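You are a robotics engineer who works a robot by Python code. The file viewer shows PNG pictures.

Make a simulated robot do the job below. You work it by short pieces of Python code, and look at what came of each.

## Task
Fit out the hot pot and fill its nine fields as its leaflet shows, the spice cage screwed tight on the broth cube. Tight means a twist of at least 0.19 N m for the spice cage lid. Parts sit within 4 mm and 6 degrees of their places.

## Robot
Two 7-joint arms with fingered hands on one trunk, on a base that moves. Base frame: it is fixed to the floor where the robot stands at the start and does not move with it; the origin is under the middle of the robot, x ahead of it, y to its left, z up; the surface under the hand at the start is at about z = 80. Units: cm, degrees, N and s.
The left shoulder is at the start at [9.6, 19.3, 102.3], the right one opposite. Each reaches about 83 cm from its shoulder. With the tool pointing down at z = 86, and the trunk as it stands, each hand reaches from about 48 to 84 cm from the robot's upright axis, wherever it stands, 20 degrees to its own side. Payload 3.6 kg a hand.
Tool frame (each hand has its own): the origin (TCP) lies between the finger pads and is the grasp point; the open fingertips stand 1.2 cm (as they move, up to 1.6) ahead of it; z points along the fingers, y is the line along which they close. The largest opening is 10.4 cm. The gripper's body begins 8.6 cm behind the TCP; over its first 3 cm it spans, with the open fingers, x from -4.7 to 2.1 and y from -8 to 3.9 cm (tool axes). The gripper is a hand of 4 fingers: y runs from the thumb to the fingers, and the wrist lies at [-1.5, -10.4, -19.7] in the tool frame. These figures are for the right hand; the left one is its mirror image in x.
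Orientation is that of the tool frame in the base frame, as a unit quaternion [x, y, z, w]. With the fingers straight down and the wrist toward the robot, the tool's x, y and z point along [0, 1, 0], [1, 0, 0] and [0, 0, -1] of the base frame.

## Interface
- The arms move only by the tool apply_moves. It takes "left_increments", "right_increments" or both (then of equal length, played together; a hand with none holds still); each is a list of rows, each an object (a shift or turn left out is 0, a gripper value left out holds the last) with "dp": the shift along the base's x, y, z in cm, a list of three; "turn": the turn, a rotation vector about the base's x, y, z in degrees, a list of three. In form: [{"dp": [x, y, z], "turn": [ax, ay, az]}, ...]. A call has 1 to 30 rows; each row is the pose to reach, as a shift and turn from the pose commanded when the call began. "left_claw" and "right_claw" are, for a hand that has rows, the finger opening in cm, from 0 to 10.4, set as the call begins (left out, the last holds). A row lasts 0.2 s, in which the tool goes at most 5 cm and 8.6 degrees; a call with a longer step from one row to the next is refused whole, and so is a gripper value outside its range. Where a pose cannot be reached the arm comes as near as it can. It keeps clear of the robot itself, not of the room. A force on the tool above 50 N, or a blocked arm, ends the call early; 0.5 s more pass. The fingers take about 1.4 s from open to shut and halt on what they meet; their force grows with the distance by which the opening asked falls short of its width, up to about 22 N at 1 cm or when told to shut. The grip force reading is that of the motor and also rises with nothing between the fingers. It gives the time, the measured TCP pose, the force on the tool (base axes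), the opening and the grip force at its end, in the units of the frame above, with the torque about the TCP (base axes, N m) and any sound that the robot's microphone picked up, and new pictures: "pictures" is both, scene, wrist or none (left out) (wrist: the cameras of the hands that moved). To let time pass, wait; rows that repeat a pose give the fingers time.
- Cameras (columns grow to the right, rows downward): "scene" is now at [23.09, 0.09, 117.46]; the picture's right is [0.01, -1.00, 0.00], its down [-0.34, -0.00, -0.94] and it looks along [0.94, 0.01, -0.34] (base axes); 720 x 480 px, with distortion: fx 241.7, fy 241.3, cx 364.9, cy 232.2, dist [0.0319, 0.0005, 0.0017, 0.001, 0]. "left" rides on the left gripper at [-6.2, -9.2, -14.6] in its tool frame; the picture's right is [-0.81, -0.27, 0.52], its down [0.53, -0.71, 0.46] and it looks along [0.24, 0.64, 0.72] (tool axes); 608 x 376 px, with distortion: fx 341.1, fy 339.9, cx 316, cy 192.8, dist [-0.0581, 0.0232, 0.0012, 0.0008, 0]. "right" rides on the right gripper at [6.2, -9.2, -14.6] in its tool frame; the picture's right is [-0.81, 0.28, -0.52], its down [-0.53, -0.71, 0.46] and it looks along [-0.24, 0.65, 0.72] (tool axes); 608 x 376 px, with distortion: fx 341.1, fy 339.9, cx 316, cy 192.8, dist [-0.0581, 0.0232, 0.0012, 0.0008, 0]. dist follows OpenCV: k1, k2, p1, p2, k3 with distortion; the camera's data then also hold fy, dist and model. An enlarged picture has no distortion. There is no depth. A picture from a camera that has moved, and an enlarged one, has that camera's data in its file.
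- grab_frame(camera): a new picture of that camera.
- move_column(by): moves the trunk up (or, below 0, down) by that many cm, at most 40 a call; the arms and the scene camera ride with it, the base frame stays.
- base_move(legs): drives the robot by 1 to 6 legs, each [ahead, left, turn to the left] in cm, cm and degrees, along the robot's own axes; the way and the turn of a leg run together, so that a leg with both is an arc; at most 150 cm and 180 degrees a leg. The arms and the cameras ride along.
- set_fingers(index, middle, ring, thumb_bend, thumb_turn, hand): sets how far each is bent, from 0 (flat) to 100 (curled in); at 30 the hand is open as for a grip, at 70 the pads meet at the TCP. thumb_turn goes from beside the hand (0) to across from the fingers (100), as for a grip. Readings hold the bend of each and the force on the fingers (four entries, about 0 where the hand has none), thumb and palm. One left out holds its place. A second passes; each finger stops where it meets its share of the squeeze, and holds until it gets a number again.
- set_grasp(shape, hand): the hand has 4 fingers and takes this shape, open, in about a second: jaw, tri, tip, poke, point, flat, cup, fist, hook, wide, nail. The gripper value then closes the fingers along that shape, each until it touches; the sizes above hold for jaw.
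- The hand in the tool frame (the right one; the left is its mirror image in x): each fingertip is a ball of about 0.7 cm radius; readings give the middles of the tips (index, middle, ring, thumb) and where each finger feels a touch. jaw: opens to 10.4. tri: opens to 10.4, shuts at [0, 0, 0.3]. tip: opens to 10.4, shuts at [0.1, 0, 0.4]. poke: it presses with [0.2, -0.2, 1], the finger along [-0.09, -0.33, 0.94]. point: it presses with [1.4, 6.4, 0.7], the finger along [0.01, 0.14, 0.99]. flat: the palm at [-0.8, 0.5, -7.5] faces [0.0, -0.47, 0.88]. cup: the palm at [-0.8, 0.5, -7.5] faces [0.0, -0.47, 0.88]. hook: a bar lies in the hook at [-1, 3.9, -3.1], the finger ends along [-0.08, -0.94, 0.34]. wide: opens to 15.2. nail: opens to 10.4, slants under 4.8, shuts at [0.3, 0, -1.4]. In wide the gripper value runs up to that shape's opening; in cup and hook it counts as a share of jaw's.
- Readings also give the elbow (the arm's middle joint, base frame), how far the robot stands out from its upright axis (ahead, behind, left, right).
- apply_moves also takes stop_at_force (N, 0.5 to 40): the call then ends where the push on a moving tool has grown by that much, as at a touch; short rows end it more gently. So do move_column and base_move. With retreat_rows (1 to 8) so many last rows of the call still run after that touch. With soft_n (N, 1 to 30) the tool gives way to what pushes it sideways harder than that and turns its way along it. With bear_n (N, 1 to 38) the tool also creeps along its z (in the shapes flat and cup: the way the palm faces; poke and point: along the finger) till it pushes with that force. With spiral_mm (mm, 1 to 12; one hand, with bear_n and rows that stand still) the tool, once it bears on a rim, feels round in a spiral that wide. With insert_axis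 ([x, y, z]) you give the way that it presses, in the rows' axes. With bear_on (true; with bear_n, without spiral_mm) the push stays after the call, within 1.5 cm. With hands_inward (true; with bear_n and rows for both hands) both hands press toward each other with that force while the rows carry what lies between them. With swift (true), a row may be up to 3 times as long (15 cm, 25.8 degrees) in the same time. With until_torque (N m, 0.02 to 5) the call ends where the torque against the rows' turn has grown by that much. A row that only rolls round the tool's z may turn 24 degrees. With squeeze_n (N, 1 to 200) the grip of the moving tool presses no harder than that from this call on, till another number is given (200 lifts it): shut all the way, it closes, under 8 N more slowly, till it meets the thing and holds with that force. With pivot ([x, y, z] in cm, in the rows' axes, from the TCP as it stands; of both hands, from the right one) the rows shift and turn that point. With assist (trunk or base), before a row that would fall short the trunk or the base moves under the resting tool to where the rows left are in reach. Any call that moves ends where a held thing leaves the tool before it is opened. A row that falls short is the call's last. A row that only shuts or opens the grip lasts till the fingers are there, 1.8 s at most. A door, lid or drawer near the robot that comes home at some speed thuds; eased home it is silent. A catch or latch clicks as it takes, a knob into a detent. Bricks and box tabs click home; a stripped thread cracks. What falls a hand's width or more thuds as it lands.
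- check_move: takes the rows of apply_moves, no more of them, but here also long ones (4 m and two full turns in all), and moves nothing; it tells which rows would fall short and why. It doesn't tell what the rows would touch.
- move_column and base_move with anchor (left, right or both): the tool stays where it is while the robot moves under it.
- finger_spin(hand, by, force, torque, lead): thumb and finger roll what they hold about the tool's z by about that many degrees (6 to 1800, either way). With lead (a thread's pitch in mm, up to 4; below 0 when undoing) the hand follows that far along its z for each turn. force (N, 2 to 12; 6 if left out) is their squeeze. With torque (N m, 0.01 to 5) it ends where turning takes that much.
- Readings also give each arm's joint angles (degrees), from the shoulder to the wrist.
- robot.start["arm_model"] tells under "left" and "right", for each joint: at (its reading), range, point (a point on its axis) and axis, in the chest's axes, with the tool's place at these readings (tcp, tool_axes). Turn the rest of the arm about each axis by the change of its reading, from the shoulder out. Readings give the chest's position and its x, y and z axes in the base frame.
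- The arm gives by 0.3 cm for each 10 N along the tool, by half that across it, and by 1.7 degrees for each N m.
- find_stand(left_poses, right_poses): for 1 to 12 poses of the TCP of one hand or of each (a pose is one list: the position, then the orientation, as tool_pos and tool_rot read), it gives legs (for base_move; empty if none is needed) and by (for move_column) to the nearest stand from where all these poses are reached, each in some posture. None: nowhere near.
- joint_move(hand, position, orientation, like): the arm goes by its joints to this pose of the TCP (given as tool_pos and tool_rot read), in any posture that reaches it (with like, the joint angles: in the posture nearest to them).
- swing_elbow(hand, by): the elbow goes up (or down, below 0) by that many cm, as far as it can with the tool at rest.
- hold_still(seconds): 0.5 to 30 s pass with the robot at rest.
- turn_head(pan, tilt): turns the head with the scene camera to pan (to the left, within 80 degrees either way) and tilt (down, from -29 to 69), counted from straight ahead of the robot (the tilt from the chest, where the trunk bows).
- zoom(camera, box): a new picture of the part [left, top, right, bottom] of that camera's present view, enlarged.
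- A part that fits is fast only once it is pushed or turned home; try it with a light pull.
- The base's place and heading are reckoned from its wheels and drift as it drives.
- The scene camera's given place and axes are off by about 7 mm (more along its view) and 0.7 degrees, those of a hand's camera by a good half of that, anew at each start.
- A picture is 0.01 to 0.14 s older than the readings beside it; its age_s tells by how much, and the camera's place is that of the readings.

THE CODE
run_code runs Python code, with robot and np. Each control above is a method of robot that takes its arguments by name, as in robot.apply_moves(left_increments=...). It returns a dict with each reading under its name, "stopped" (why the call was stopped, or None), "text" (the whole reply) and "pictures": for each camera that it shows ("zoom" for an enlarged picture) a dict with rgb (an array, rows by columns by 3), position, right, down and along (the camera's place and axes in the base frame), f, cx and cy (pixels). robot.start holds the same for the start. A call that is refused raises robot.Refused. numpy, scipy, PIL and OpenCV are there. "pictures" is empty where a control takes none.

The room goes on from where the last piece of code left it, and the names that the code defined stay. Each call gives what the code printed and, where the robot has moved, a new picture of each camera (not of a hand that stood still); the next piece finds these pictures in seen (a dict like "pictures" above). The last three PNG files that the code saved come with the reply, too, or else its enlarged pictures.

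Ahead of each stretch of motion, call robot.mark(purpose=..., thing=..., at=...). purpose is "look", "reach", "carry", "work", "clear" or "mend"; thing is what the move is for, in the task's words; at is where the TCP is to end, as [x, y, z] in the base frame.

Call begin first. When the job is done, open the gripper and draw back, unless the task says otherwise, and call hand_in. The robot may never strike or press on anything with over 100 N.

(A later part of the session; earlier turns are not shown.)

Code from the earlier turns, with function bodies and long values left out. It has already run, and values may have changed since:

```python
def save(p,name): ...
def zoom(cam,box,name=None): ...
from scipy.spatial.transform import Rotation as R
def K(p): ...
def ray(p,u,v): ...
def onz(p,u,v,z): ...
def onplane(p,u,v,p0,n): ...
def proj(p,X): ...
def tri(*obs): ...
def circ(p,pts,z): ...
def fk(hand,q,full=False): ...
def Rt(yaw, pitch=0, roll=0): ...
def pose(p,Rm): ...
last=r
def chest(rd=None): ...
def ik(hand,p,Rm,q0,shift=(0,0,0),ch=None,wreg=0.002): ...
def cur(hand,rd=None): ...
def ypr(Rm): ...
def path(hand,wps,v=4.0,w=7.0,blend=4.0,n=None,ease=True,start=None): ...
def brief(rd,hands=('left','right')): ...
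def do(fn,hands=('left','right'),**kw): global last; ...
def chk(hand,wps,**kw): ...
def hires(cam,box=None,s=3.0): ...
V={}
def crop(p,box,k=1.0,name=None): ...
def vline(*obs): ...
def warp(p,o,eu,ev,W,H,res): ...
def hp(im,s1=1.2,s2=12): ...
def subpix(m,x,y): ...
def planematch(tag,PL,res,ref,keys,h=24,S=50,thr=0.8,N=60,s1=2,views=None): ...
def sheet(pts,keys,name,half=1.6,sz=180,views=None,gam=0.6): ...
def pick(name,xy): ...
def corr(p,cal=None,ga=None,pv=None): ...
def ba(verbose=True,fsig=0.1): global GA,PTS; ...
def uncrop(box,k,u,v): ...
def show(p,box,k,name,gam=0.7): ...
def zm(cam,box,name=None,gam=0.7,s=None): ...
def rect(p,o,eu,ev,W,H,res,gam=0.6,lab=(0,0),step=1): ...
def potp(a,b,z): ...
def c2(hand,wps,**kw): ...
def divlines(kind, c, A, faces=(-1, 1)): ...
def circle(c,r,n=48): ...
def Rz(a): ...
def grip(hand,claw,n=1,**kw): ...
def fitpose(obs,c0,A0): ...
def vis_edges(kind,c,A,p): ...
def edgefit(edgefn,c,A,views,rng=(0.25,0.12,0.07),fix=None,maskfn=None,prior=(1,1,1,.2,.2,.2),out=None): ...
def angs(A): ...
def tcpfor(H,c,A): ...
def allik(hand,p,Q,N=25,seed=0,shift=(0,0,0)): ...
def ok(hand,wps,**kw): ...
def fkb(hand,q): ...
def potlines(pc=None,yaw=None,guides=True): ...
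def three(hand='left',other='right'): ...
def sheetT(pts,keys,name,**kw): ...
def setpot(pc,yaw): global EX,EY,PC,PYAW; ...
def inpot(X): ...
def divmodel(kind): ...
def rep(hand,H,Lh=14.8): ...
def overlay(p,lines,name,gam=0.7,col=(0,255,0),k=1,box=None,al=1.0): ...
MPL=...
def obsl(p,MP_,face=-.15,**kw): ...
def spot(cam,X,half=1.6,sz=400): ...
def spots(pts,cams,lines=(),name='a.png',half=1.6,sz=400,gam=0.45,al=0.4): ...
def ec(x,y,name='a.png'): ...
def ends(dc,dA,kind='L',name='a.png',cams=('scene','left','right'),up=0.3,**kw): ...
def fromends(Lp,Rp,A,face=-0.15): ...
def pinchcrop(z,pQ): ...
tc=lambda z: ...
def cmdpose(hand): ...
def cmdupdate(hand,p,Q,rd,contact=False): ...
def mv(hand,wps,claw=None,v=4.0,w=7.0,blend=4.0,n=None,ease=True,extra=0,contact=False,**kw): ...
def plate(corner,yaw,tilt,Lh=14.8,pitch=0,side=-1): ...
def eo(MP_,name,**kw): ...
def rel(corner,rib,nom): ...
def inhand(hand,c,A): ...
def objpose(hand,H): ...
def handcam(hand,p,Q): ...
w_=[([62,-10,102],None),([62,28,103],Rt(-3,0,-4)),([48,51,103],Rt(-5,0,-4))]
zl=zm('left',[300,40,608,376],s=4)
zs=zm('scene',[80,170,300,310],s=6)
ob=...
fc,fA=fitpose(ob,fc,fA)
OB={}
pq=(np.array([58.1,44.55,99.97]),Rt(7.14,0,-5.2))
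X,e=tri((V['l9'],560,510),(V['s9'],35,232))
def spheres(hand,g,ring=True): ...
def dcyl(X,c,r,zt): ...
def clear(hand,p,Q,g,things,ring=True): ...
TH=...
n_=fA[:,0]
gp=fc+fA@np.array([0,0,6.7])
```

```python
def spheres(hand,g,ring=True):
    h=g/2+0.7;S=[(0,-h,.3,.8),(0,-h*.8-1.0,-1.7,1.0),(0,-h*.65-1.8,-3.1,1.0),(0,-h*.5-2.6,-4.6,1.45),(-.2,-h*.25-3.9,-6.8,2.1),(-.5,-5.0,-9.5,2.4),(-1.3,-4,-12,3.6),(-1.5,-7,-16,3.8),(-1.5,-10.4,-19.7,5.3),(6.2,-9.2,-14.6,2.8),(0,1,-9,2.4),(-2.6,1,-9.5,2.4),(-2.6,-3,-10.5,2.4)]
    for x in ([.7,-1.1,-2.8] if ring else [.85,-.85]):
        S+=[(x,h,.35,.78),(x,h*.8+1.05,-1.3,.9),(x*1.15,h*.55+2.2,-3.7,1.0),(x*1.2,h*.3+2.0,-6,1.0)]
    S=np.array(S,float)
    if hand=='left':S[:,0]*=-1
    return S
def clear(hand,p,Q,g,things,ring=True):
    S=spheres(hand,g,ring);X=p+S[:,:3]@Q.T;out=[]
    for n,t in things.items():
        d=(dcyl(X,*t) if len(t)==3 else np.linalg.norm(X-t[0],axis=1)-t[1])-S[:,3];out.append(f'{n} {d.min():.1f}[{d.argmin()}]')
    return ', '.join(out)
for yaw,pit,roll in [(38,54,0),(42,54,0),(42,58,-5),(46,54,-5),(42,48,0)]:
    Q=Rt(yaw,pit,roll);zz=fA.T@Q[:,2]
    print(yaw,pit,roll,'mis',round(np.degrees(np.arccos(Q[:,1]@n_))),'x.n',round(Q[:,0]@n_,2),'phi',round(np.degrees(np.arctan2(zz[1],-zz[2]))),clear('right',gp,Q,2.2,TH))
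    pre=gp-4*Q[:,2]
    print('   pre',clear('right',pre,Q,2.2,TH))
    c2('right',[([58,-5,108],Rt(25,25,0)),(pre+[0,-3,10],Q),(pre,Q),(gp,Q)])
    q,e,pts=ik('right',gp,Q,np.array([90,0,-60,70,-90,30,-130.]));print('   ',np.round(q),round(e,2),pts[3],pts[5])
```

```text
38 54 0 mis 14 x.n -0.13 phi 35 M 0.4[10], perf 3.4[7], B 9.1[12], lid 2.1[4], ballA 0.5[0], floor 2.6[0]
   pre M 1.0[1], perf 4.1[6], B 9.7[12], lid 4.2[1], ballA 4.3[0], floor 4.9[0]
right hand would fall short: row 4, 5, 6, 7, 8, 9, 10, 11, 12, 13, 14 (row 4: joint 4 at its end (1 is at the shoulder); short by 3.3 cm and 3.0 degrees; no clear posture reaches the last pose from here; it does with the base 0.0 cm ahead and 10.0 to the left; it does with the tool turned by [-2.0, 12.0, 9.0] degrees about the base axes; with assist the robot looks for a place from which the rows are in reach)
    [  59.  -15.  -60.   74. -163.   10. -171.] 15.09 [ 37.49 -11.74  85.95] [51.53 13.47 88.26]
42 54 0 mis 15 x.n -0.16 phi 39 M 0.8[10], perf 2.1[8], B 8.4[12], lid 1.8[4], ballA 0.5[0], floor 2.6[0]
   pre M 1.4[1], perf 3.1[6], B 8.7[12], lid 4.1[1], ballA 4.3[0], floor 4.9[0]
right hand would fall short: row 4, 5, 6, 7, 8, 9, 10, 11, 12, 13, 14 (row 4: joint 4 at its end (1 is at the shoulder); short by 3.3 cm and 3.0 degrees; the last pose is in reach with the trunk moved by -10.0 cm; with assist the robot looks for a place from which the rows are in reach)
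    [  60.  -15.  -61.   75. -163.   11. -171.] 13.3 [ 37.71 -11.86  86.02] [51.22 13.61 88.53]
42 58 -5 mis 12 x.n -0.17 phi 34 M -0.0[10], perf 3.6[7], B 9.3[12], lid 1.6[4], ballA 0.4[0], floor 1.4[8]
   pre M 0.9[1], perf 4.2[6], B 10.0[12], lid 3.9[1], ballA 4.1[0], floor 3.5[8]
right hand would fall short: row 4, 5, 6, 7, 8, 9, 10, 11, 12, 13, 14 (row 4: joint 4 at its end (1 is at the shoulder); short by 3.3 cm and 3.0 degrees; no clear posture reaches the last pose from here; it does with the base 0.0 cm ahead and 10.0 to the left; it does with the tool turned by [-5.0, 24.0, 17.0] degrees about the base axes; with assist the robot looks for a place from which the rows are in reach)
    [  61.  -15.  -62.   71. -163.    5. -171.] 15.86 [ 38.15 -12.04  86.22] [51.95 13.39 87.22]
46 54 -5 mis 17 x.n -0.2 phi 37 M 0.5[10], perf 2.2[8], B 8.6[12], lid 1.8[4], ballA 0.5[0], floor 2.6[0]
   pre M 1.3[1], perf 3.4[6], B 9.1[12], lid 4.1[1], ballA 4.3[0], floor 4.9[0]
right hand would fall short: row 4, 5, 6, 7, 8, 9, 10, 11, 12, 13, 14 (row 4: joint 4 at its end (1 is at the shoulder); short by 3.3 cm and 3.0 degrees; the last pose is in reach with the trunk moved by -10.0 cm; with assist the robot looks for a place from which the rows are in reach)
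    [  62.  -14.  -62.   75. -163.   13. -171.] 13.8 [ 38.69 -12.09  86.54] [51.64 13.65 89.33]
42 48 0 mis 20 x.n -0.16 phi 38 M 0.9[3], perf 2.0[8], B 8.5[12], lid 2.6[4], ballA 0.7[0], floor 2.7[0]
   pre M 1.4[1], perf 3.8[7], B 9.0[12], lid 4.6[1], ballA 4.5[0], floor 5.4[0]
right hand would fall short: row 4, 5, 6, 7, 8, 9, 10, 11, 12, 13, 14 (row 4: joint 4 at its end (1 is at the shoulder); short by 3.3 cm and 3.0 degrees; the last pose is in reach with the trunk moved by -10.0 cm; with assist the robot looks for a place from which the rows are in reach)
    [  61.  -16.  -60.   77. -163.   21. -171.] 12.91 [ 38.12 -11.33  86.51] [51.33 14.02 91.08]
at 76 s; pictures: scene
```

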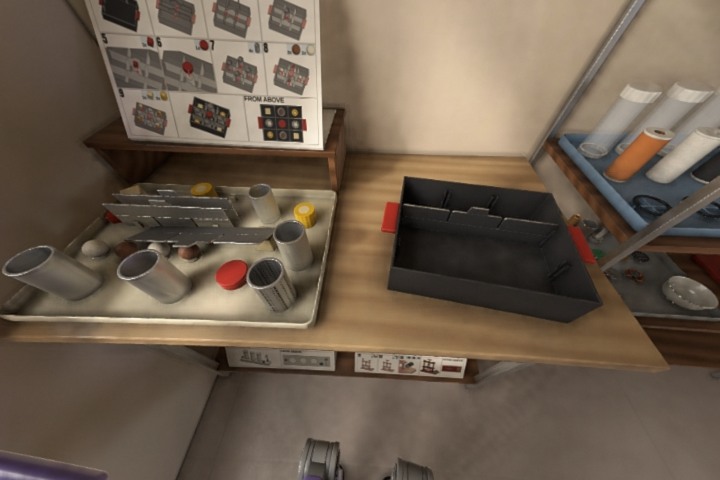

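```python
TH['Lb']=((44.97,52.0),2.75,89.65);TH['ballB']=(OB['ballB'],1.68)
seeds=[np.array(s,float) for s in ([20,30,10,120,60,-40,20],[0,30,40,120,90,-60,-20],[-20,20,60,110,100,-60,0],[30,40,0,110,0,-20,60],[10,20,20,120,-60,40,120],[-30,40,30,100,120,-40,-60],[130,113,-75,100,104,-81,-15])]
for yaw,pit,roll in [(42,52,0),(36,48,0),(-30,50,0),(-36,45,0),(-42,50,0),(-36,55,8),(-30,45,-10),(-42,58,0)]:
    Q=Rt(yaw,pit,roll);zz=fA.T@Q[:,2]
    print(yaw,pit,roll,'mis',round(np.degrees(np.arccos(Q[:,1]@n_))),'x.n',round(Q[:,0]@n_,2),'phi',round(np.degrees(np.arctan2(zz[1],-zz[2]))),clear('left',gp,Q,2.0,TH,False))
    sol=[ik('left',gp,Q,s) for s in seeds];sol=[s for s in sol if s[1]<0.1] or [min(sol,key=lambda s:s[1])]
    for q,e,pts in sol[:3]: print('    ',np.round(q),round(e,2),pts[3].round(),pts[5].round())
```

```text
42 52 0 mis 17 x.n -0.16 phi 38 M 0.1[11], perf -1.5[9], B 6.0[9], lid 2.3[4], ballA 0.6[0], floor 2.7[0], Lb 14.1[17], ballB 5.2[17]
     [  9. -22.  27. 139. -25. -20.  17.] 0.0 [14.  6. 83.] [37. 22. 89.]
     [  9. -22.  27. 139. -25. -20.  17.] 0.01 [14.  6. 83.] [37. 22. 89.]
     [  9. -22.  27. 139. -25. -20.  17.] 0.01 [14.  6. 83.] [37. 22. 89.]
36 48 0 mis 19 x.n -0.11 phi 33 M -0.6[12], perf 0.4[9], B 7.8[9], lid 3.2[4], ballA 0.6[0], floor 2.7[0], Lb 13.2[11], ballB 5.1[17]
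     [ 10. -20.  32. 141.   1. -27.  -4.] 0.0 [14.  7. 83.] [36. 24. 91.]
     [ 11. -22.  34. 141.   6. -27. -11.] 0.0 [15.  6. 83.] [36. 24. 91.]
     [ 11. -22.  34. 141.   6. -27. -11.] 0.0 [15.  6. 83.] [36. 24. 91.]
-30 50 0 mis 30 x.n 0.33 phi -19 M -0.8[4], perf 15.2[13], B 14.6[13], lid 6.3[13], ballA 0.0[0], floor 2.7[0], Lb 1.6[7], ballB 4.3[3]
     [ 16.  18.  54. 107. 106. -75. -69.] 0.0 [16. 28. 83.] [36. 48. 90.]
     [ 13.  20.  52. 107. 109. -71. -70.] 0.0 [15. 29. 84.] [36. 48. 90.]
     [ 12.  20.  52. 107. 109. -71. -70.] 0.0 [15. 29. 84.] [36. 48. 90.]
-36 45 0 mis 36 x.n 0.36 phi -21 M -0.1[4], perf 15.0[13], B 14.5[13], lid 6.1[13], ballA 0.0[0], floor 2.8[0], Lb 0.2[8], ballB 4.1[3]
     [ 16.  23.  52. 105. 106. -79. -67.] 0.0 [17. 31. 84.] [38. 49. 92.]
     [ 13.  26.  50. 105. 109. -75. -68.] 0.0 [16. 32. 85.] [38. 49. 92.]
     [ 12.  26.  50. 105. 109. -75. -69.] 0.0 [16. 32. 85.] [38. 49. 92.]
-42 50 0 mis 35 x.n 0.38 phi -28 M 0.6[3], perf 15.0[13], B 14.5[13], lid 6.1[13], ballA -0.1[0], floor 2.7[0], Lb -1.9[8], ballB 3.3[3]
     [ 21.  24.  52.  97. 110. -87. -72.] 0.0 [20. 31. 84.] [39. 51. 90.]
     [ 18.  26.  49.  97. 114. -83. -74.] 0.0 [18. 32. 85.] [39. 51. 90.]
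     [ 18.  26.  49.  97. 114. -83. -74.] 0.0 [18. 32. 85.] [39. 51. 90.]
-36 55 8 mis 29 x.n 0.4 phi -17 M -0.9[4], perf 15.1[14], B 14.6[13], lid 6.3[13], ballA -0.1[0], floor 2.5[9], Lb 2.0[7], ballB 4.1[3]
     [-33.  60.  33. 105.  16.  44.  38.] 0.0 [ 11.  44. 103.] [35. 48. 88.]
     [ 15.  16.  53. 105. 112. -74. -78.] 0.0 [16. 27. 83.] [35. 48. 88.]
     [ 15.  16.  53. 105. 111. -74. -78.] 0.0 [16. 27. 83.] [35. 48. 88.]
-30 45 -10 mis 34 x.n 0.25 phi -27 M 0.2[3], perf 15.1[13], B 14.6[13], lid 6.2[13], ballA 0.1[0], floor 2.8[0], Lb -0.9[8], ballB 3.9[3]
     [ 18.  25.  51. 101. 107. -82. -62.] 0.0 [18. 31. 84.] [38. 50. 92.]
     [ 14.  28.  49. 101. 111. -77. -63.] 0.0 [17. 33. 85.] [38. 50. 92.]
     [ 14.  28.  49. 101. 111. -77. -63.] 0.0 [16. 33. 86.] [38. 50. 92.]
-42 58 0 mis 29 x.n 0.38 phi -31 M 0.3[10], perf 15.0[13], B 14.6[13], lid 6.2[13], ballA -0.2[0], floor 1.3[8], Lb -2.1[7], ballB 2.8[4]
     [ 25.  20.  54.  92. 114. -91. -76.] 0.0 [21. 29. 83.] [39. 52. 87.]
     [ 21.  23.  51.  92. 117. -87. -78.] 0.0 [19. 30. 84.] [39. 52. 87.]
     [ 22.  22.  52.  92. 117. -88. -78.] 0.0 [20. 30. 84.] [39. 52. 87.]
at 76 s; pictures: none, as the robot has not moved
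```

```python
TH2={k:v for k,v in TH.items() if k!='M'}
for yaw,pit,roll in [(15,52,0),(8,52,0),(0,50,0),(10,45,0),(10,56,-6),(0,56,-10)]:
    Q=Rt(yaw,pit,roll);zz=fA.T@Q[:,2]
    print(yaw,pit,roll,'mis',round(np.degrees(np.arccos(Q[:,1]@n_))),'x.n',round(Q[:,0]@n_,2),'phi',round(np.degrees(np.arctan2(zz[1],-zz[2]))),clear('left',gp,Q,2.0,TH2,False))
    sol=[ik('left',gp,Q,s) for s in seeds];sol=[s for s in sol if s[1]<0.1] or [min(sol,key=lambda s:s[1])]
    for q,e,pts in sol[:1]+sol[-1:]: print('    ',np.round(q),round(e,2),pts[3].round(),pts[5].round())
    pre=gp-4*Q[:,2]
    c2('left',[(pre+[0,0,9],Q),(pre,Q),(gp,Q)])
```

```text
15 52 0 mis 13 x.n 0.04 phi 17 perf 7.0[9], B 14.1[9], lid 4.6[3], ballA 0.4[0], floor 2.7[0], Lb 10.7[11], ballB 5.6[17]
     [ -7.   8.  32. 135.  32. -13.  -6.] 0.0 [ 5. 22. 86.] [32. 31. 89.]
     [ 117.  100. -146.  135.  115.   73.  -49.] 0.0 [ 19.  47. 109.] [32. 31. 89.]
left hand would fall short: row 4, 5, 6, 7, 8 (row 4: joint 4 at its end (1 is at the shoulder); short by 1.8 cm and 6.0 degrees; another posture of the arm reaches the last pose; with assist the robot looks for a place from which the rows are in reach)
8 52 0 mis 14 x.n 0.09 phi 11 perf 9.2[9], B 14.9[15], lid 5.2[3], ballA 0.3[0], floor 2.7[0], Lb 9.9[11], ballB 5.5[0]
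     [-14.  20.  32. 132.  39.  -5.  -3.] 0.0 [ 4. 28. 90.] [32. 34. 89.]
     [ 121.  108. -146.  132.  107.   59.  -43.] 0.01 [ 15.  46. 109.] [32. 34. 89.]
left hand would fall short: row 5, 6 (row 5: joint 2, 4 at its end (1 is at the shoulder); short by 3.7 cm and 12.0 degrees; another posture of the arm reaches the last pose; with assist the robot looks for a place from which the rows are in reach)
0 50 0 mis 18 x.n 0.15 phi 5 perf 11.5[9], B 15.1[15], lid 5.6[1], ballA 0.3[0], floor 2.7[0], Lb 8.6[12], ballB 5.4[0]
     [-23.  34.  33. 129.  42.   3.   5.] 0.0 [ 4. 35. 95.] [32. 37. 90.]
     [ 132.  120. -146.  128.   94.   35.  -34.] 0.01 [  9.  44. 107.] [32. 37. 90.]
every row is in reach
10 45 0 mis 21 x.n 0.08 phi 13 perf 8.4[9], B 14.9[15], lid 5.3[1], ballA 0.5[0], floor 2.8[0], Lb 10.3[12], ballB 5.6[17]
     [ -9.  16.  35. 136.  37. -22.  -2.] 0.0 [ 5. 26. 88.] [33. 34. 92.]
     [ 131.  116. -146.  136.  121.   45.  -58.] 0.0 [ 11.  45. 107.] [33. 34. 92.]
left hand would fall short: row 4, 5, 6, 7 (row 4: joint 4 at its end (1 is at the shoulder); short by 1.1 cm and 3.0 degrees; another posture of the arm reaches the last pose; with assist the robot looks for a place from which the rows are in reach)
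10 56 -6 mis 10 x.n 0.06 phi 6 perf 10.2[9], B 15.3[14], lid 5.2[3], ballA 0.3[0], floor 2.0[8], Lb 9.1[11], ballB 5.5[0]
     [-18.  26.  30. 127.  39.   6.   3.] 0.0 [ 4. 31. 92.] [32. 35. 88.]
     [ 117.  104. -146.  127.   99.   64.  -33.] 0.0 [ 17.  47. 110.] [32. 35. 88.]
every row is in reach
0 56 -10 mis 13 x.n 0.12 phi -6 perf 14.1[9], B 15.1[13], lid 5.8[1], ballA 0.2[0], floor 1.8[8], Lb 6.8[12], ballB 5.3[1]
     [-28.  44.  30. 119.  33.  23.  23.] 0.0 [ 6. 39. 98.] [32. 41. 88.]
     [ 126.  112. -146.  119.   75.   48.   -8.] 0.0 [ 13.  46. 108.] [32. 41. 88.]
left hand would fall short: row 6, 7, 8 (row 6: joint 2, 5 at its end (1 is at the shoulder); short by 3.9 cm and 2.0 degrees; another posture of the arm reaches the last pose; with assist the robot looks for a place from which the rows are in reach)
at 76 s; pictures: scene
```

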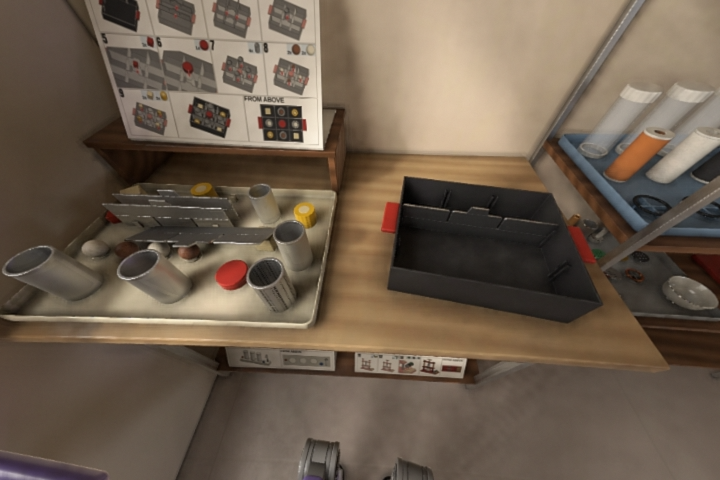

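```python
TH2['M2']=((45.2,45.2),2.75,89.65)
for yaw,pit,roll in [(5,50,-6),(0,48,-6),(5,54,-8),(10,56,-6),(0,50,0),(8,50,-12),(5,46,-10)]:
    Q=Rt(yaw,pit,roll);zz=fA.T@Q[:,2]
    print(yaw,pit,roll,'mis',round(np.degrees(np.arccos(Q[:,1]@n_))),'x.n',round(Q[:,0]@n_,2),'phi',round(np.degrees(np.arctan2(zz[1],-zz[2]))),clear('left',gp,Q,2.0,TH2,False))
    pre=gp-3.5*Q[:,2]
    W=[([50,43,98],Rt(0,10,0)),(pre+[0,0,6],Q),(pre,Q),(gp,Q)]
    print('   ',ok('left',W,v=2.5,w=5),ok('left',W+[(gp+[1.5,0,8],Rt(yaw,pit-15,roll)),(gp+[4,0,15],Rt(0,8,-5)),([62,15,101],None),([61.5,-18,100],None)],v=7,w=14))
    q,e,pts=ik('left',gp,Q,np.array([133,120,-130,125,100,20,-30.]));print('    ',np.round(q),round(e,2),pts[3].round())
```

```text
5 50 -6 mis 17 x.n 0.09 phi 3 perf 11.6[9], B 15.2[13], lid 5.6[1], ballA 0.4[0], floor 2.7[0], Lb 8.3[12], ballB 5.5[0], M2 1.6[12]
    OK OK
     [ 131.  119. -146.  128.   93.   36.  -30.] 0.0 [ 10.  44. 107.]
0 48 -6 mis 20 x.n 0.12 phi -1 perf 13.0[9], B 15.1[13], lid 5.8[0], ballA 0.4[0], floor 2.7[0], Lb 7.5[12], ballB 5.4[0], M2 0.7[12]
    OK OK
     [ 129.  119. -141.  126.   85.   31.  -19.] 0.0 [ 10.  44. 108.]
5 54 -8 mis 13 x.n 0.09 phi 0 perf 12.2[9], B 15.2[13], lid 5.6[1], ballA 0.3[0], floor 2.6[8], Lb 8.0[12], ballB 5.5[0], M2 1.3[12]
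    OK : rorow 12: joint 2, 5 at i
     [ 124.  112. -146.  125.   88.   49.  -22.] 0.0 [ 13.  46. 109.]
10 56 -6 mis 10 x.n 0.06 phi 6 perf 10.2[9], B 15.3[14], lid 5.2[3], ballA 0.3[0], floor 2.0[8], Lb 9.1[11], ballB 5.5[0], M2 2.5[11]
    OK : rorow 12: joint 2, 5 at i
     [ 117.  104. -146.  127.   99.   64.  -33.] 0.0 [ 17.  47. 110.]
0 50 0 mis 18 x.n 0.15 phi 5 perf 11.5[9], B 15.1[15], lid 5.6[1], ballA 0.3[0], floor 2.7[0], Lb 8.6[12], ballB 5.4[0], M2 1.8[12]
    OK OK
     [ 132.  120. -146.  128.   94.   35.  -34.] 0.0 [  9.  44. 107.]
8 50 -12 mis 16 x.n 0.04 phi -1 perf 12.2[9], B 15.3[13], lid 5.6[1], ballA 0.4[0], floor 2.7[0], Lb 7.8[12], ballB 5.6[0], M2 1.0[12]
    OK OK
     [ 132.  120. -146.  126.   88.   34.  -21.] 0.0 [  9.  44. 106.]
5 46 -10 mis 21 x.n 0.05 phi -1 perf 12.4[9], B 15.2[13], lid 5.7[0], ballA 0.5[0], floor 2.8[0], Lb 7.6[12], ballB 5.5[0], M2 0.8[12]
    OK OK
     [ 131.  121. -141.  127.   91.   27.  -22.] 0.0 [  9.  44. 107.]
at 76 s; pictures: scene
```

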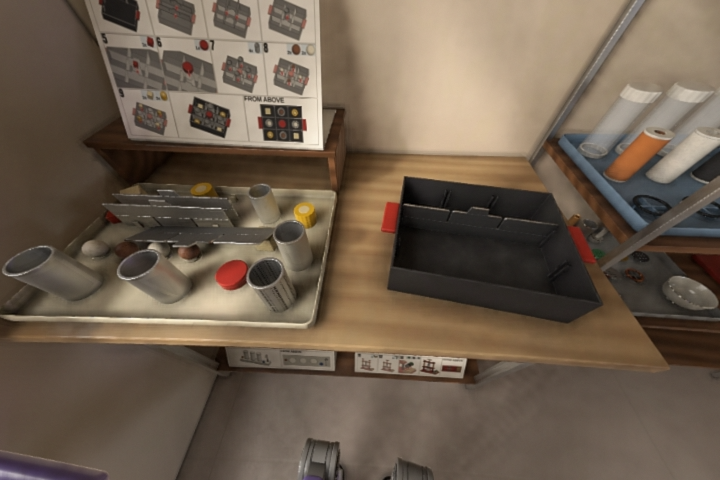

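```python
robot.mark(purpose='mend',thing='basket in the way of the fallen divider',at=[46.75,35.93,87.8])
do(robot.set_grasp,('left',),shape='tri',hand='left');print(last['left_fingertips'],last['left_bend'])
Qb=Rt(0,0,-6)
w_=[([46.75,36.5,95],Qb),([46.75,35.93,91.8],None)]
print(ok('left',w_+[([46.75,35.93,87.8],None),([45.2,45.6,88.5],None)]))
mv('left',w_,claw=7.0,blend=3);print(last['left_fingertips'])
zl=zm('left',[200,100,608,376],s=3);overlay(zl,[circle([46.75,35.93,89.62],2.72)],'a.png');
```

```text
t 77.1 stopped: None
left [ 48.1   50.97 102.97] ypr [-5.2   0.15 -3.74] F [-0.4, -0.6, 0.1] T [0.01, -0.02, 0.02] gap 10.09 grip 0.1 ff [0.0, 0.1, 0.0, 0.1, 0.0, 0.1] q [133. 113. -75. 100. 104. -81. -15.] elb [13.39, 45.75, 110.42]
[[-0.85, 5.83, 0.34], [0.94, 5.75, 0.34], [2.53, -0.82, -5.18], [-0.02, -5.81, 0.12]] [32.0, 31.0, 93.0, 30.0, 98.0]
OK
t 79.0 stopped: None
left [46.85 35.87 91.68] ypr [-0.16 -0.01 -5.84] F [-0.3, -0.2, -0.3] T [0.01, -0.01, 0.0] gap 7.21 grip 0.1 ff [0.0, 0.0, 0.0, 0.0, 0.0, 0.0] q [129. 124. -96. 138.  83. -56.  17.] elb [7.63, 43.61, 109.43]
  > left joints allow a turn about the tool's z of: [200.0, -10.0]
  err [ 0.1  -0.06 -0.12] [ 0.16 -0.01 -0.16]
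[[-0.88, 4.22, 0.38], [0.91, 4.19, 0.37], [2.55, -0.61, -5.52], [-0.01, -4.31, 0.3]]
at 79 s; pictures: scene, left, a.png
```

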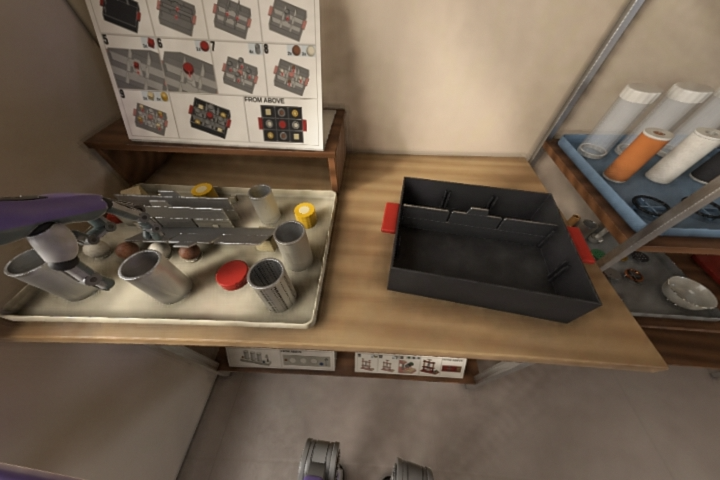

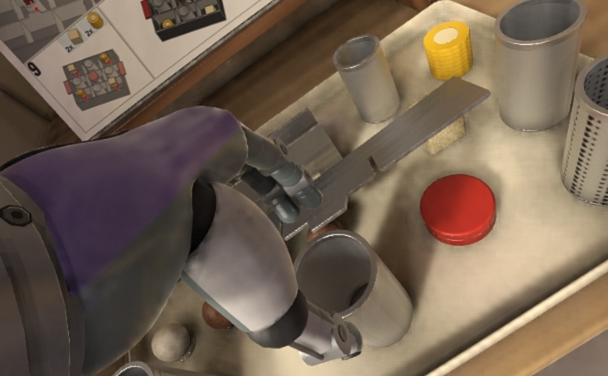

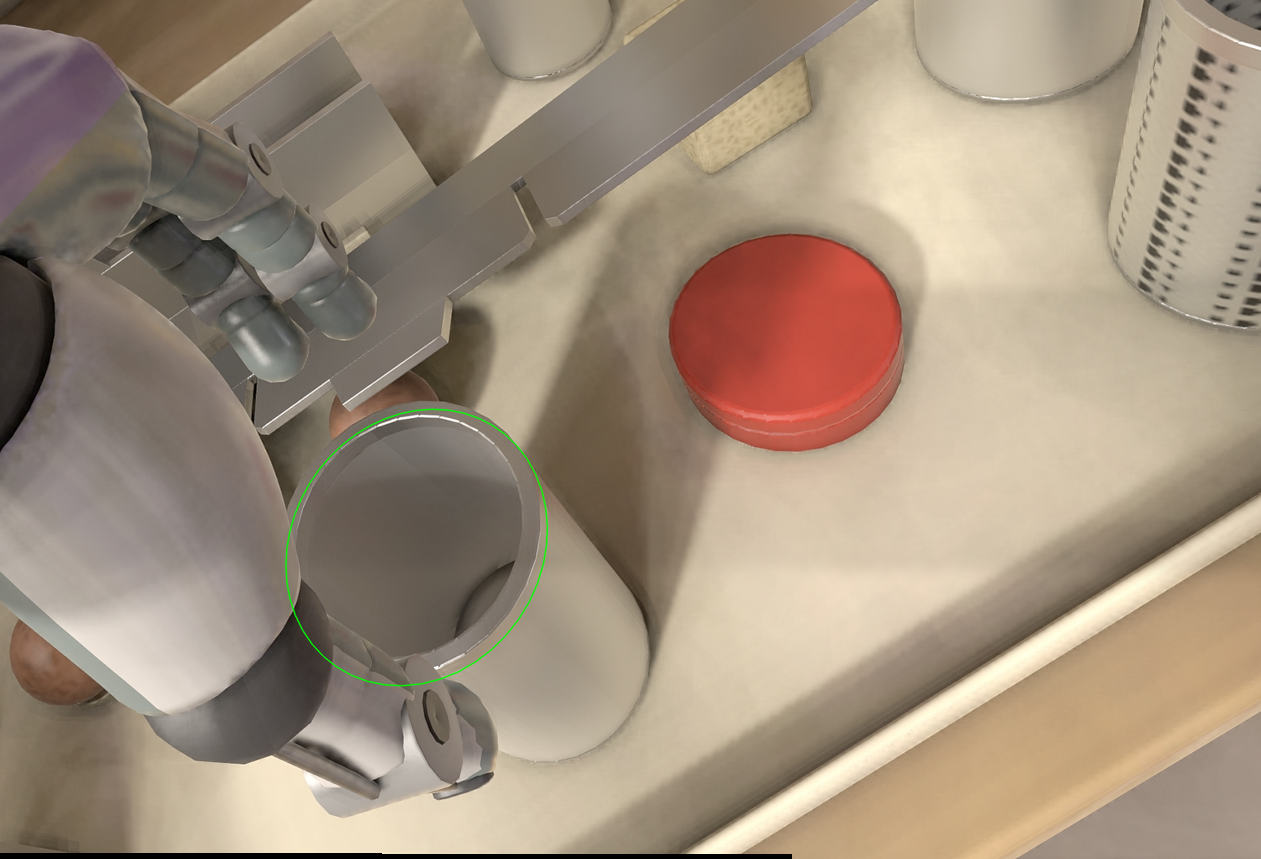

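```python
def held(hand,thr=1.5):
    ff=last[hand+'_finger forces'];return ff[0]+ff[1]+ff[2]>thr and ff[4]>thr
robot.mark(purpose='mend',thing='basket in the way of the fallen divider',at=[45.2,45.6,88.1])
mv('left',[([46.8,35.93,88.1],None)],v=1.5)
grip('left',0,2,squeeze_n=10);print(last['left_fingertips'])
if held('left'):
    mv('left',[([46.8,35.93,89.2],None),([45.2,45.6,89.2],None),([45.2,45.6,88.1],None)],v=1.6,blend=1,extra=1)
```

```text
t 80.3 stopped: None
left [46.81 36.05 88.14] ypr [-0.16 -0.09 -5.76] F [0.2, 0.2, 0.0] T [0.0, 0.03, 0.02] gap 7.21 grip 0.0 ff [0.1, 0.0, 0.0, 0.0, 0.0, 0.1] q [ 128.  124. -103.  137.   78.  -50.   17.] elb [7.5, 43.41, 108.95]
  > left joints allow a turn about the tool's z of: [200.0, -20.0]
  err [0.01 0.12 0.04] [ 0.21 -0.09 -0.13]
t 82.4 stopped: None
left [46.8  36.04 88.13] ypr [-0.16 -0.09 -5.92] F [-0.4, -0.6, -0.3] T [-0.01, -0.02, 0.0] gap 4.59 grip 10.1 ff [5.4, 4.7, 0.0, 0.1, 9.5, 0.0] q [ 128.  124. -103.  137.   78.  -50.   17.] elb [7.5, 43.41, 108.95]
  > left_mean force: [-0.05, -0.17, -0.05]
  > left_touch: [[-0.7, 2.34, 0.3], [0.69, 2.16, 0.31], -, [-0.06, -2.82, 0.25]]
  > right_mean force: [0.16, 0.0, -0.07]
  > left joints allow a turn about the tool's z of: [200.0, -20.0]
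[[-0.84, 2.8, 0.37], [0.89, 2.76, 0.34], [2.51, -0.71, -6.15], [-0.07, -3.41, 0.3]]
t 84.8 stopped: None
left [45.24 45.52 88.09] ypr [-0.16 -0.09 -5.92] F [-0.3, 0.4, 1.2] T [0.05, -0.04, 0.04] gap 4.5 grip 10.0 ff [5.2, 4.6, 0.0, 0.0, 9.6, 0.1] q [ 129.  127. -101.  120.   95.  -52.   -9.] elb [6.56, 43.06, 108.65]
  > left_touch: [[-0.74, 2.35, 0.3], [0.75, 2.15, 0.36], -, [-0.03, -2.8, 0.36]]
  > left joints allow a turn about the tool's z of: [170.0, -130.0]
  err [ 0.04 -0.08 -0.01] [ 0.01 -0.07 -0.1 ]
at 85 s; pictures: scene, left
```

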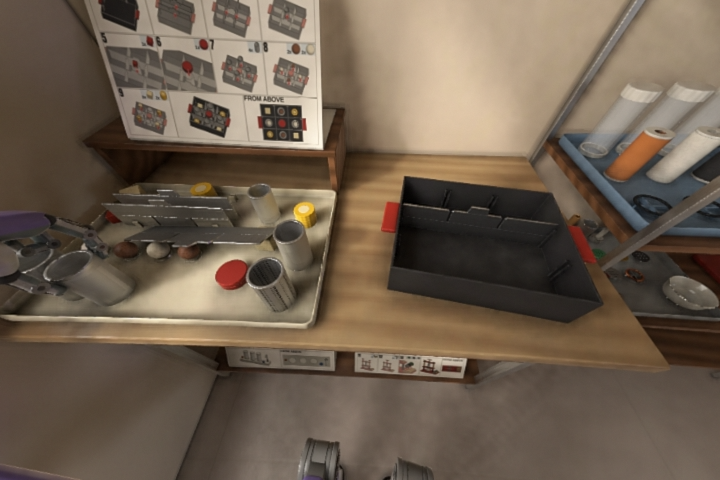

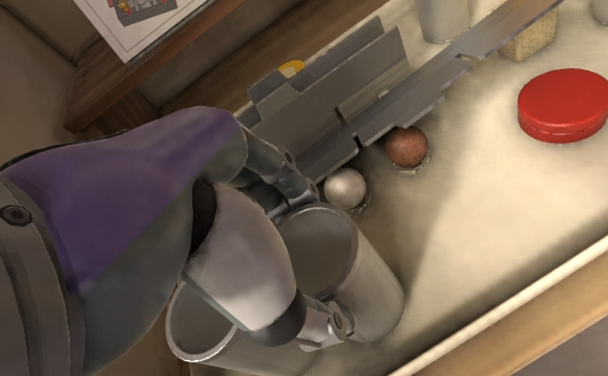

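```python
def pathclear(hand,wps,g,things,ring=False,**kw):
    p0,Q0=cmdpose(hand);S=spheres(hand,g,ring)
    if not ring: S=np.vstack([S,[[2.6 if hand=='left' else -2.6,.3,-5,1.6]]])
    best={}
    for i,r_ in enumerate(path(hand,wps,start=(p0,Q0),**kw)):
        X=p0+r_['dp']+S[:,:3]@(R.from_rotvec(r_['turn'],degrees=True).as_matrix()@Q0).T
        for n,t in things.items():
            d=(dcyl(X,*t) if len(t)==3 else np.linalg.norm(X-t[0],axis=1)-t[1])-S[:,3]
            if n not in best or d.min()<best[n][0]: best[n]=(d.min(),i,d.argmin())
    print('clearance:',', '.join(f'{n} {b[0]:.1f}(row {b[1]},s{b[2]})' for n,b in best.items()))
TH2['M2']=((45.0,45.55),2.75,89.65)
robot.mark(purpose='clear',thing='basket',at=[45.2,45.6,93])
p,Q=cmdpose('left')
mv('left',[(p+[0,0,0.01],None)],claw=7,n=2)
Qg=Rt(5,48,-7);gp=fc+fA@np.array([0,0,6.75]);pre=gp+3.3*fA[:,2]+0.4*n_
W=[(p+[0,0,5],None),([49,38,95],Rt(3,28,-7)),(pre+[0,0,4],Qg),(pre,Qg)]
pathclear('left',W,2.4,TH2,v=2.5,w=6,blend=2);print(ok('left',W+[(gp,Qg)],v=2.5,w=6,blend=2))
mv('left',W[:1],v=2.5,ease=False)
robot.mark(purpose='mend',thing='fallen second long divider',at=list(gp))
mv('left',W[1:],claw=2.2,v=2.5,w=6,blend=2);print(last['left_fingertips'])
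zl=zm('left',[200,100,608,376],s=3);zs=zm('scene',[100,190,260,300],s=7)
overlay(zl,divlines('L',fc,fA,(1,)),'a.png',al=0.4);overlay(zs,divlines('L',fc,fA,(1,)),'b.png',al=0.4);
```

```text
t 86.4 stopped: None
left [45.24 45.5  88.06] ypr [-0.16 -0.01 -5.84] F [0.0, -1.2, -1.1] T [0.02, -0.01, 0.01] gap 7.03 grip 0.1 ff [0.0, 0.1, 0.0, 0.0, 0.0, 0.1] q [ 129.  127. -101.  120.   95.  -52.   -9.] elb [6.56, 43.06, 108.65]
  > left joints allow a turn about the tool's z of: [170.0, -130.0]
  err [ 0.03 -0.08 -0.05] [ 0.09  0.02 -0.08]
clearance: perf 13.9(row 13,s9), B 15.8(row 12,s13), lid 6.3(row 13,s0), ballA 3.1(row 13,s0), floor 4.3(row 13,s0), Lb 2.5(row 0,s17), ballB 6.5(row 13,s0), M2 -1.5(row 0,s0)
OK
t 87.3 stopped: None
left [45.24 45.59 92.78] ypr [-0.16 -0.09 -5.76] F [-0.2, 0.1, -0.8] T [0.03, 0.0, 0.01] gap 7.04 grip 0.1 ff [0.0, 0.0, 0.0, 0.1, 0.1, 0.1] q [130. 127. -92. 120.  98. -60.  -7.] elb [6.89, 42.71, 109.15]
  > left joints allow a turn about the tool's z of: [120.0, -110.0]
  err [ 0.03  0.01 -0.32] [ 0.15 -0.06 -0.06]
t 90.1 stopped: None
left [51.28 35.81 87.09] ypr [  5.19 -47.9   -7.28] F [-0.8, -1.0, -0.6] T [0.0, 0.04, 0.0] gap 2.28 grip 0.0 ff [0.0, 0.1, 0.0, 0.0, 0.0, 0.1] q [ 138.  137. -140.  132.   78.   15.  -19.] elb [2.8, 38.72, 103.75]
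  > left joints allow a turn about the tool's z of: [210.0, 0.0]
  err [ 0.08 -0.11 -0.11] [-0.19  0.08 -0.02]
[[-0.87, 1.76, 0.43], [0.87, 1.73, 0.38], [2.52, -0.71, -5.52], [0.0, -1.89, 0.31]]
at 90 s; pictures: scene, left, a.png, b.png
```

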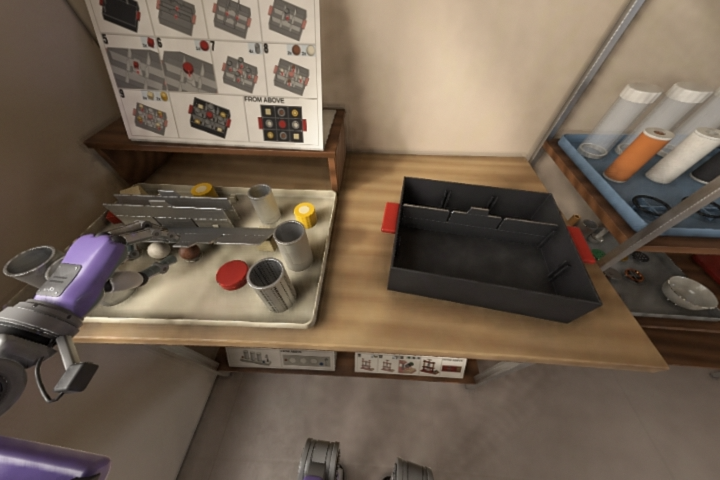

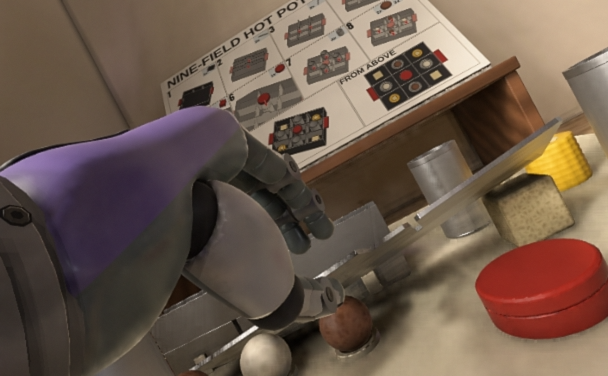

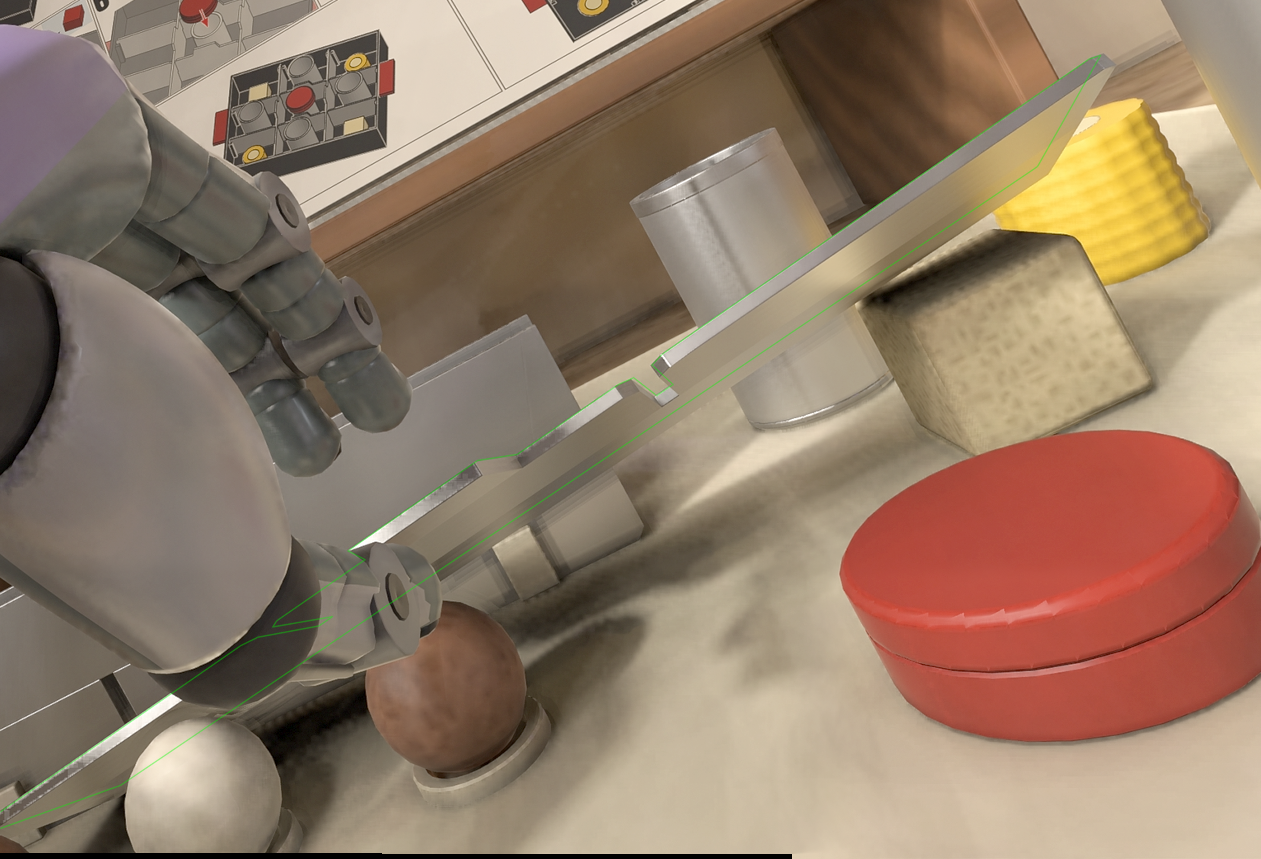

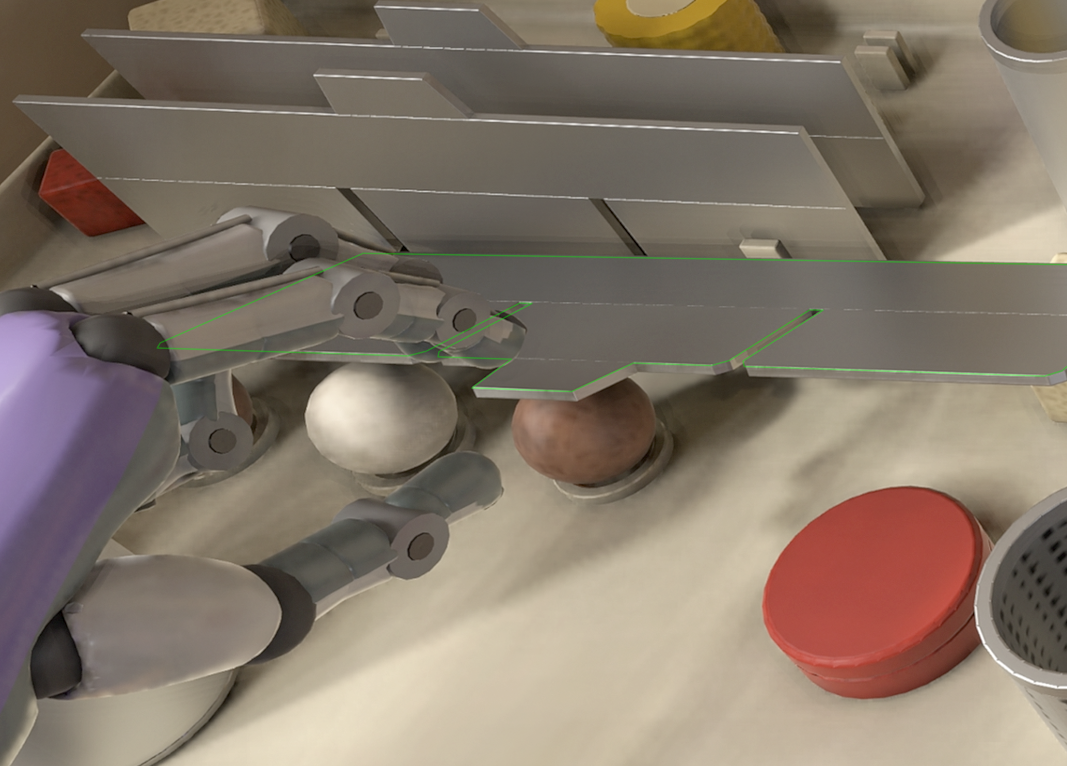

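```python
g=gp+0.15*n_-0.1*fA[:,1]
mv('left',[(g,Qg)],v=0.6,stop_at_force=4)
if not last['stopped']:
    grip('left',0,2,squeeze_n=14);print(last['left_fingertips'])
zl=zm('left',[200,100,608,376],s=3);zs=zm('scene',[100,190,260,300],s=7)
overlay(zl,divlines('L',fc,fA,(1,)),'a.png',al=0.4);overlay(zs,divlines('L',fc,fA,(1,)),'b.png',al=0.4);
```

```text
t 92.2 stopped: None
left [54.19 35.7  85.64] ypr [  5.13 -47.83  -7.16] F [-0.6, 0.0, 0.7] T [-0.01, 0.0, 0.01] gap 2.28 grip 0.1 ff [0.0, 0.0, 0.0, 0.0, 0.1, 0.1] q [ 141.  128. -146.  129.   92.   21.  -31.] elb [6.35, 41.56, 103.29]
  > left joints allow a turn about the tool's z of: [230.0, -50.0]
  err [ 0.06  0.05 -0.04] [-0.12  0.16  0.01]
t 94.1 stopped: None
left [54.21 35.68 85.65] ypr [  5.19 -47.9   -7.28] F [0.8, -0.1, 0.2] T [-0.05, -0.05, 0.03] gap 0.13 grip 13.9 ff [6.8, 5.0, 0.0, 0.0, 11.5, 0.1] q [ 141.  128. -146.  129.   92.   21.  -31.] elb [6.35, 41.56, 103.29]
  > left_mean force: [-0.04, 0.15, -0.08]
  > left_touch: [[-0.9, 0.11, 0.5], [0.72, 0.08, 0.59], -, [0.04, -0.37, 0.1]]
  > right_mean force: [-0.1, -0.04, -0.13]
  > left joints allow a turn about the tool's z of: [230.0, -50.0]
[[-0.85, 0.48, 0.49], [0.93, 0.39, 0.28], [2.46, -0.7, -6.23], [0.0, -0.95, 0.21]]
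at 94 s; pictures: scene, left, a.png, b.png
```

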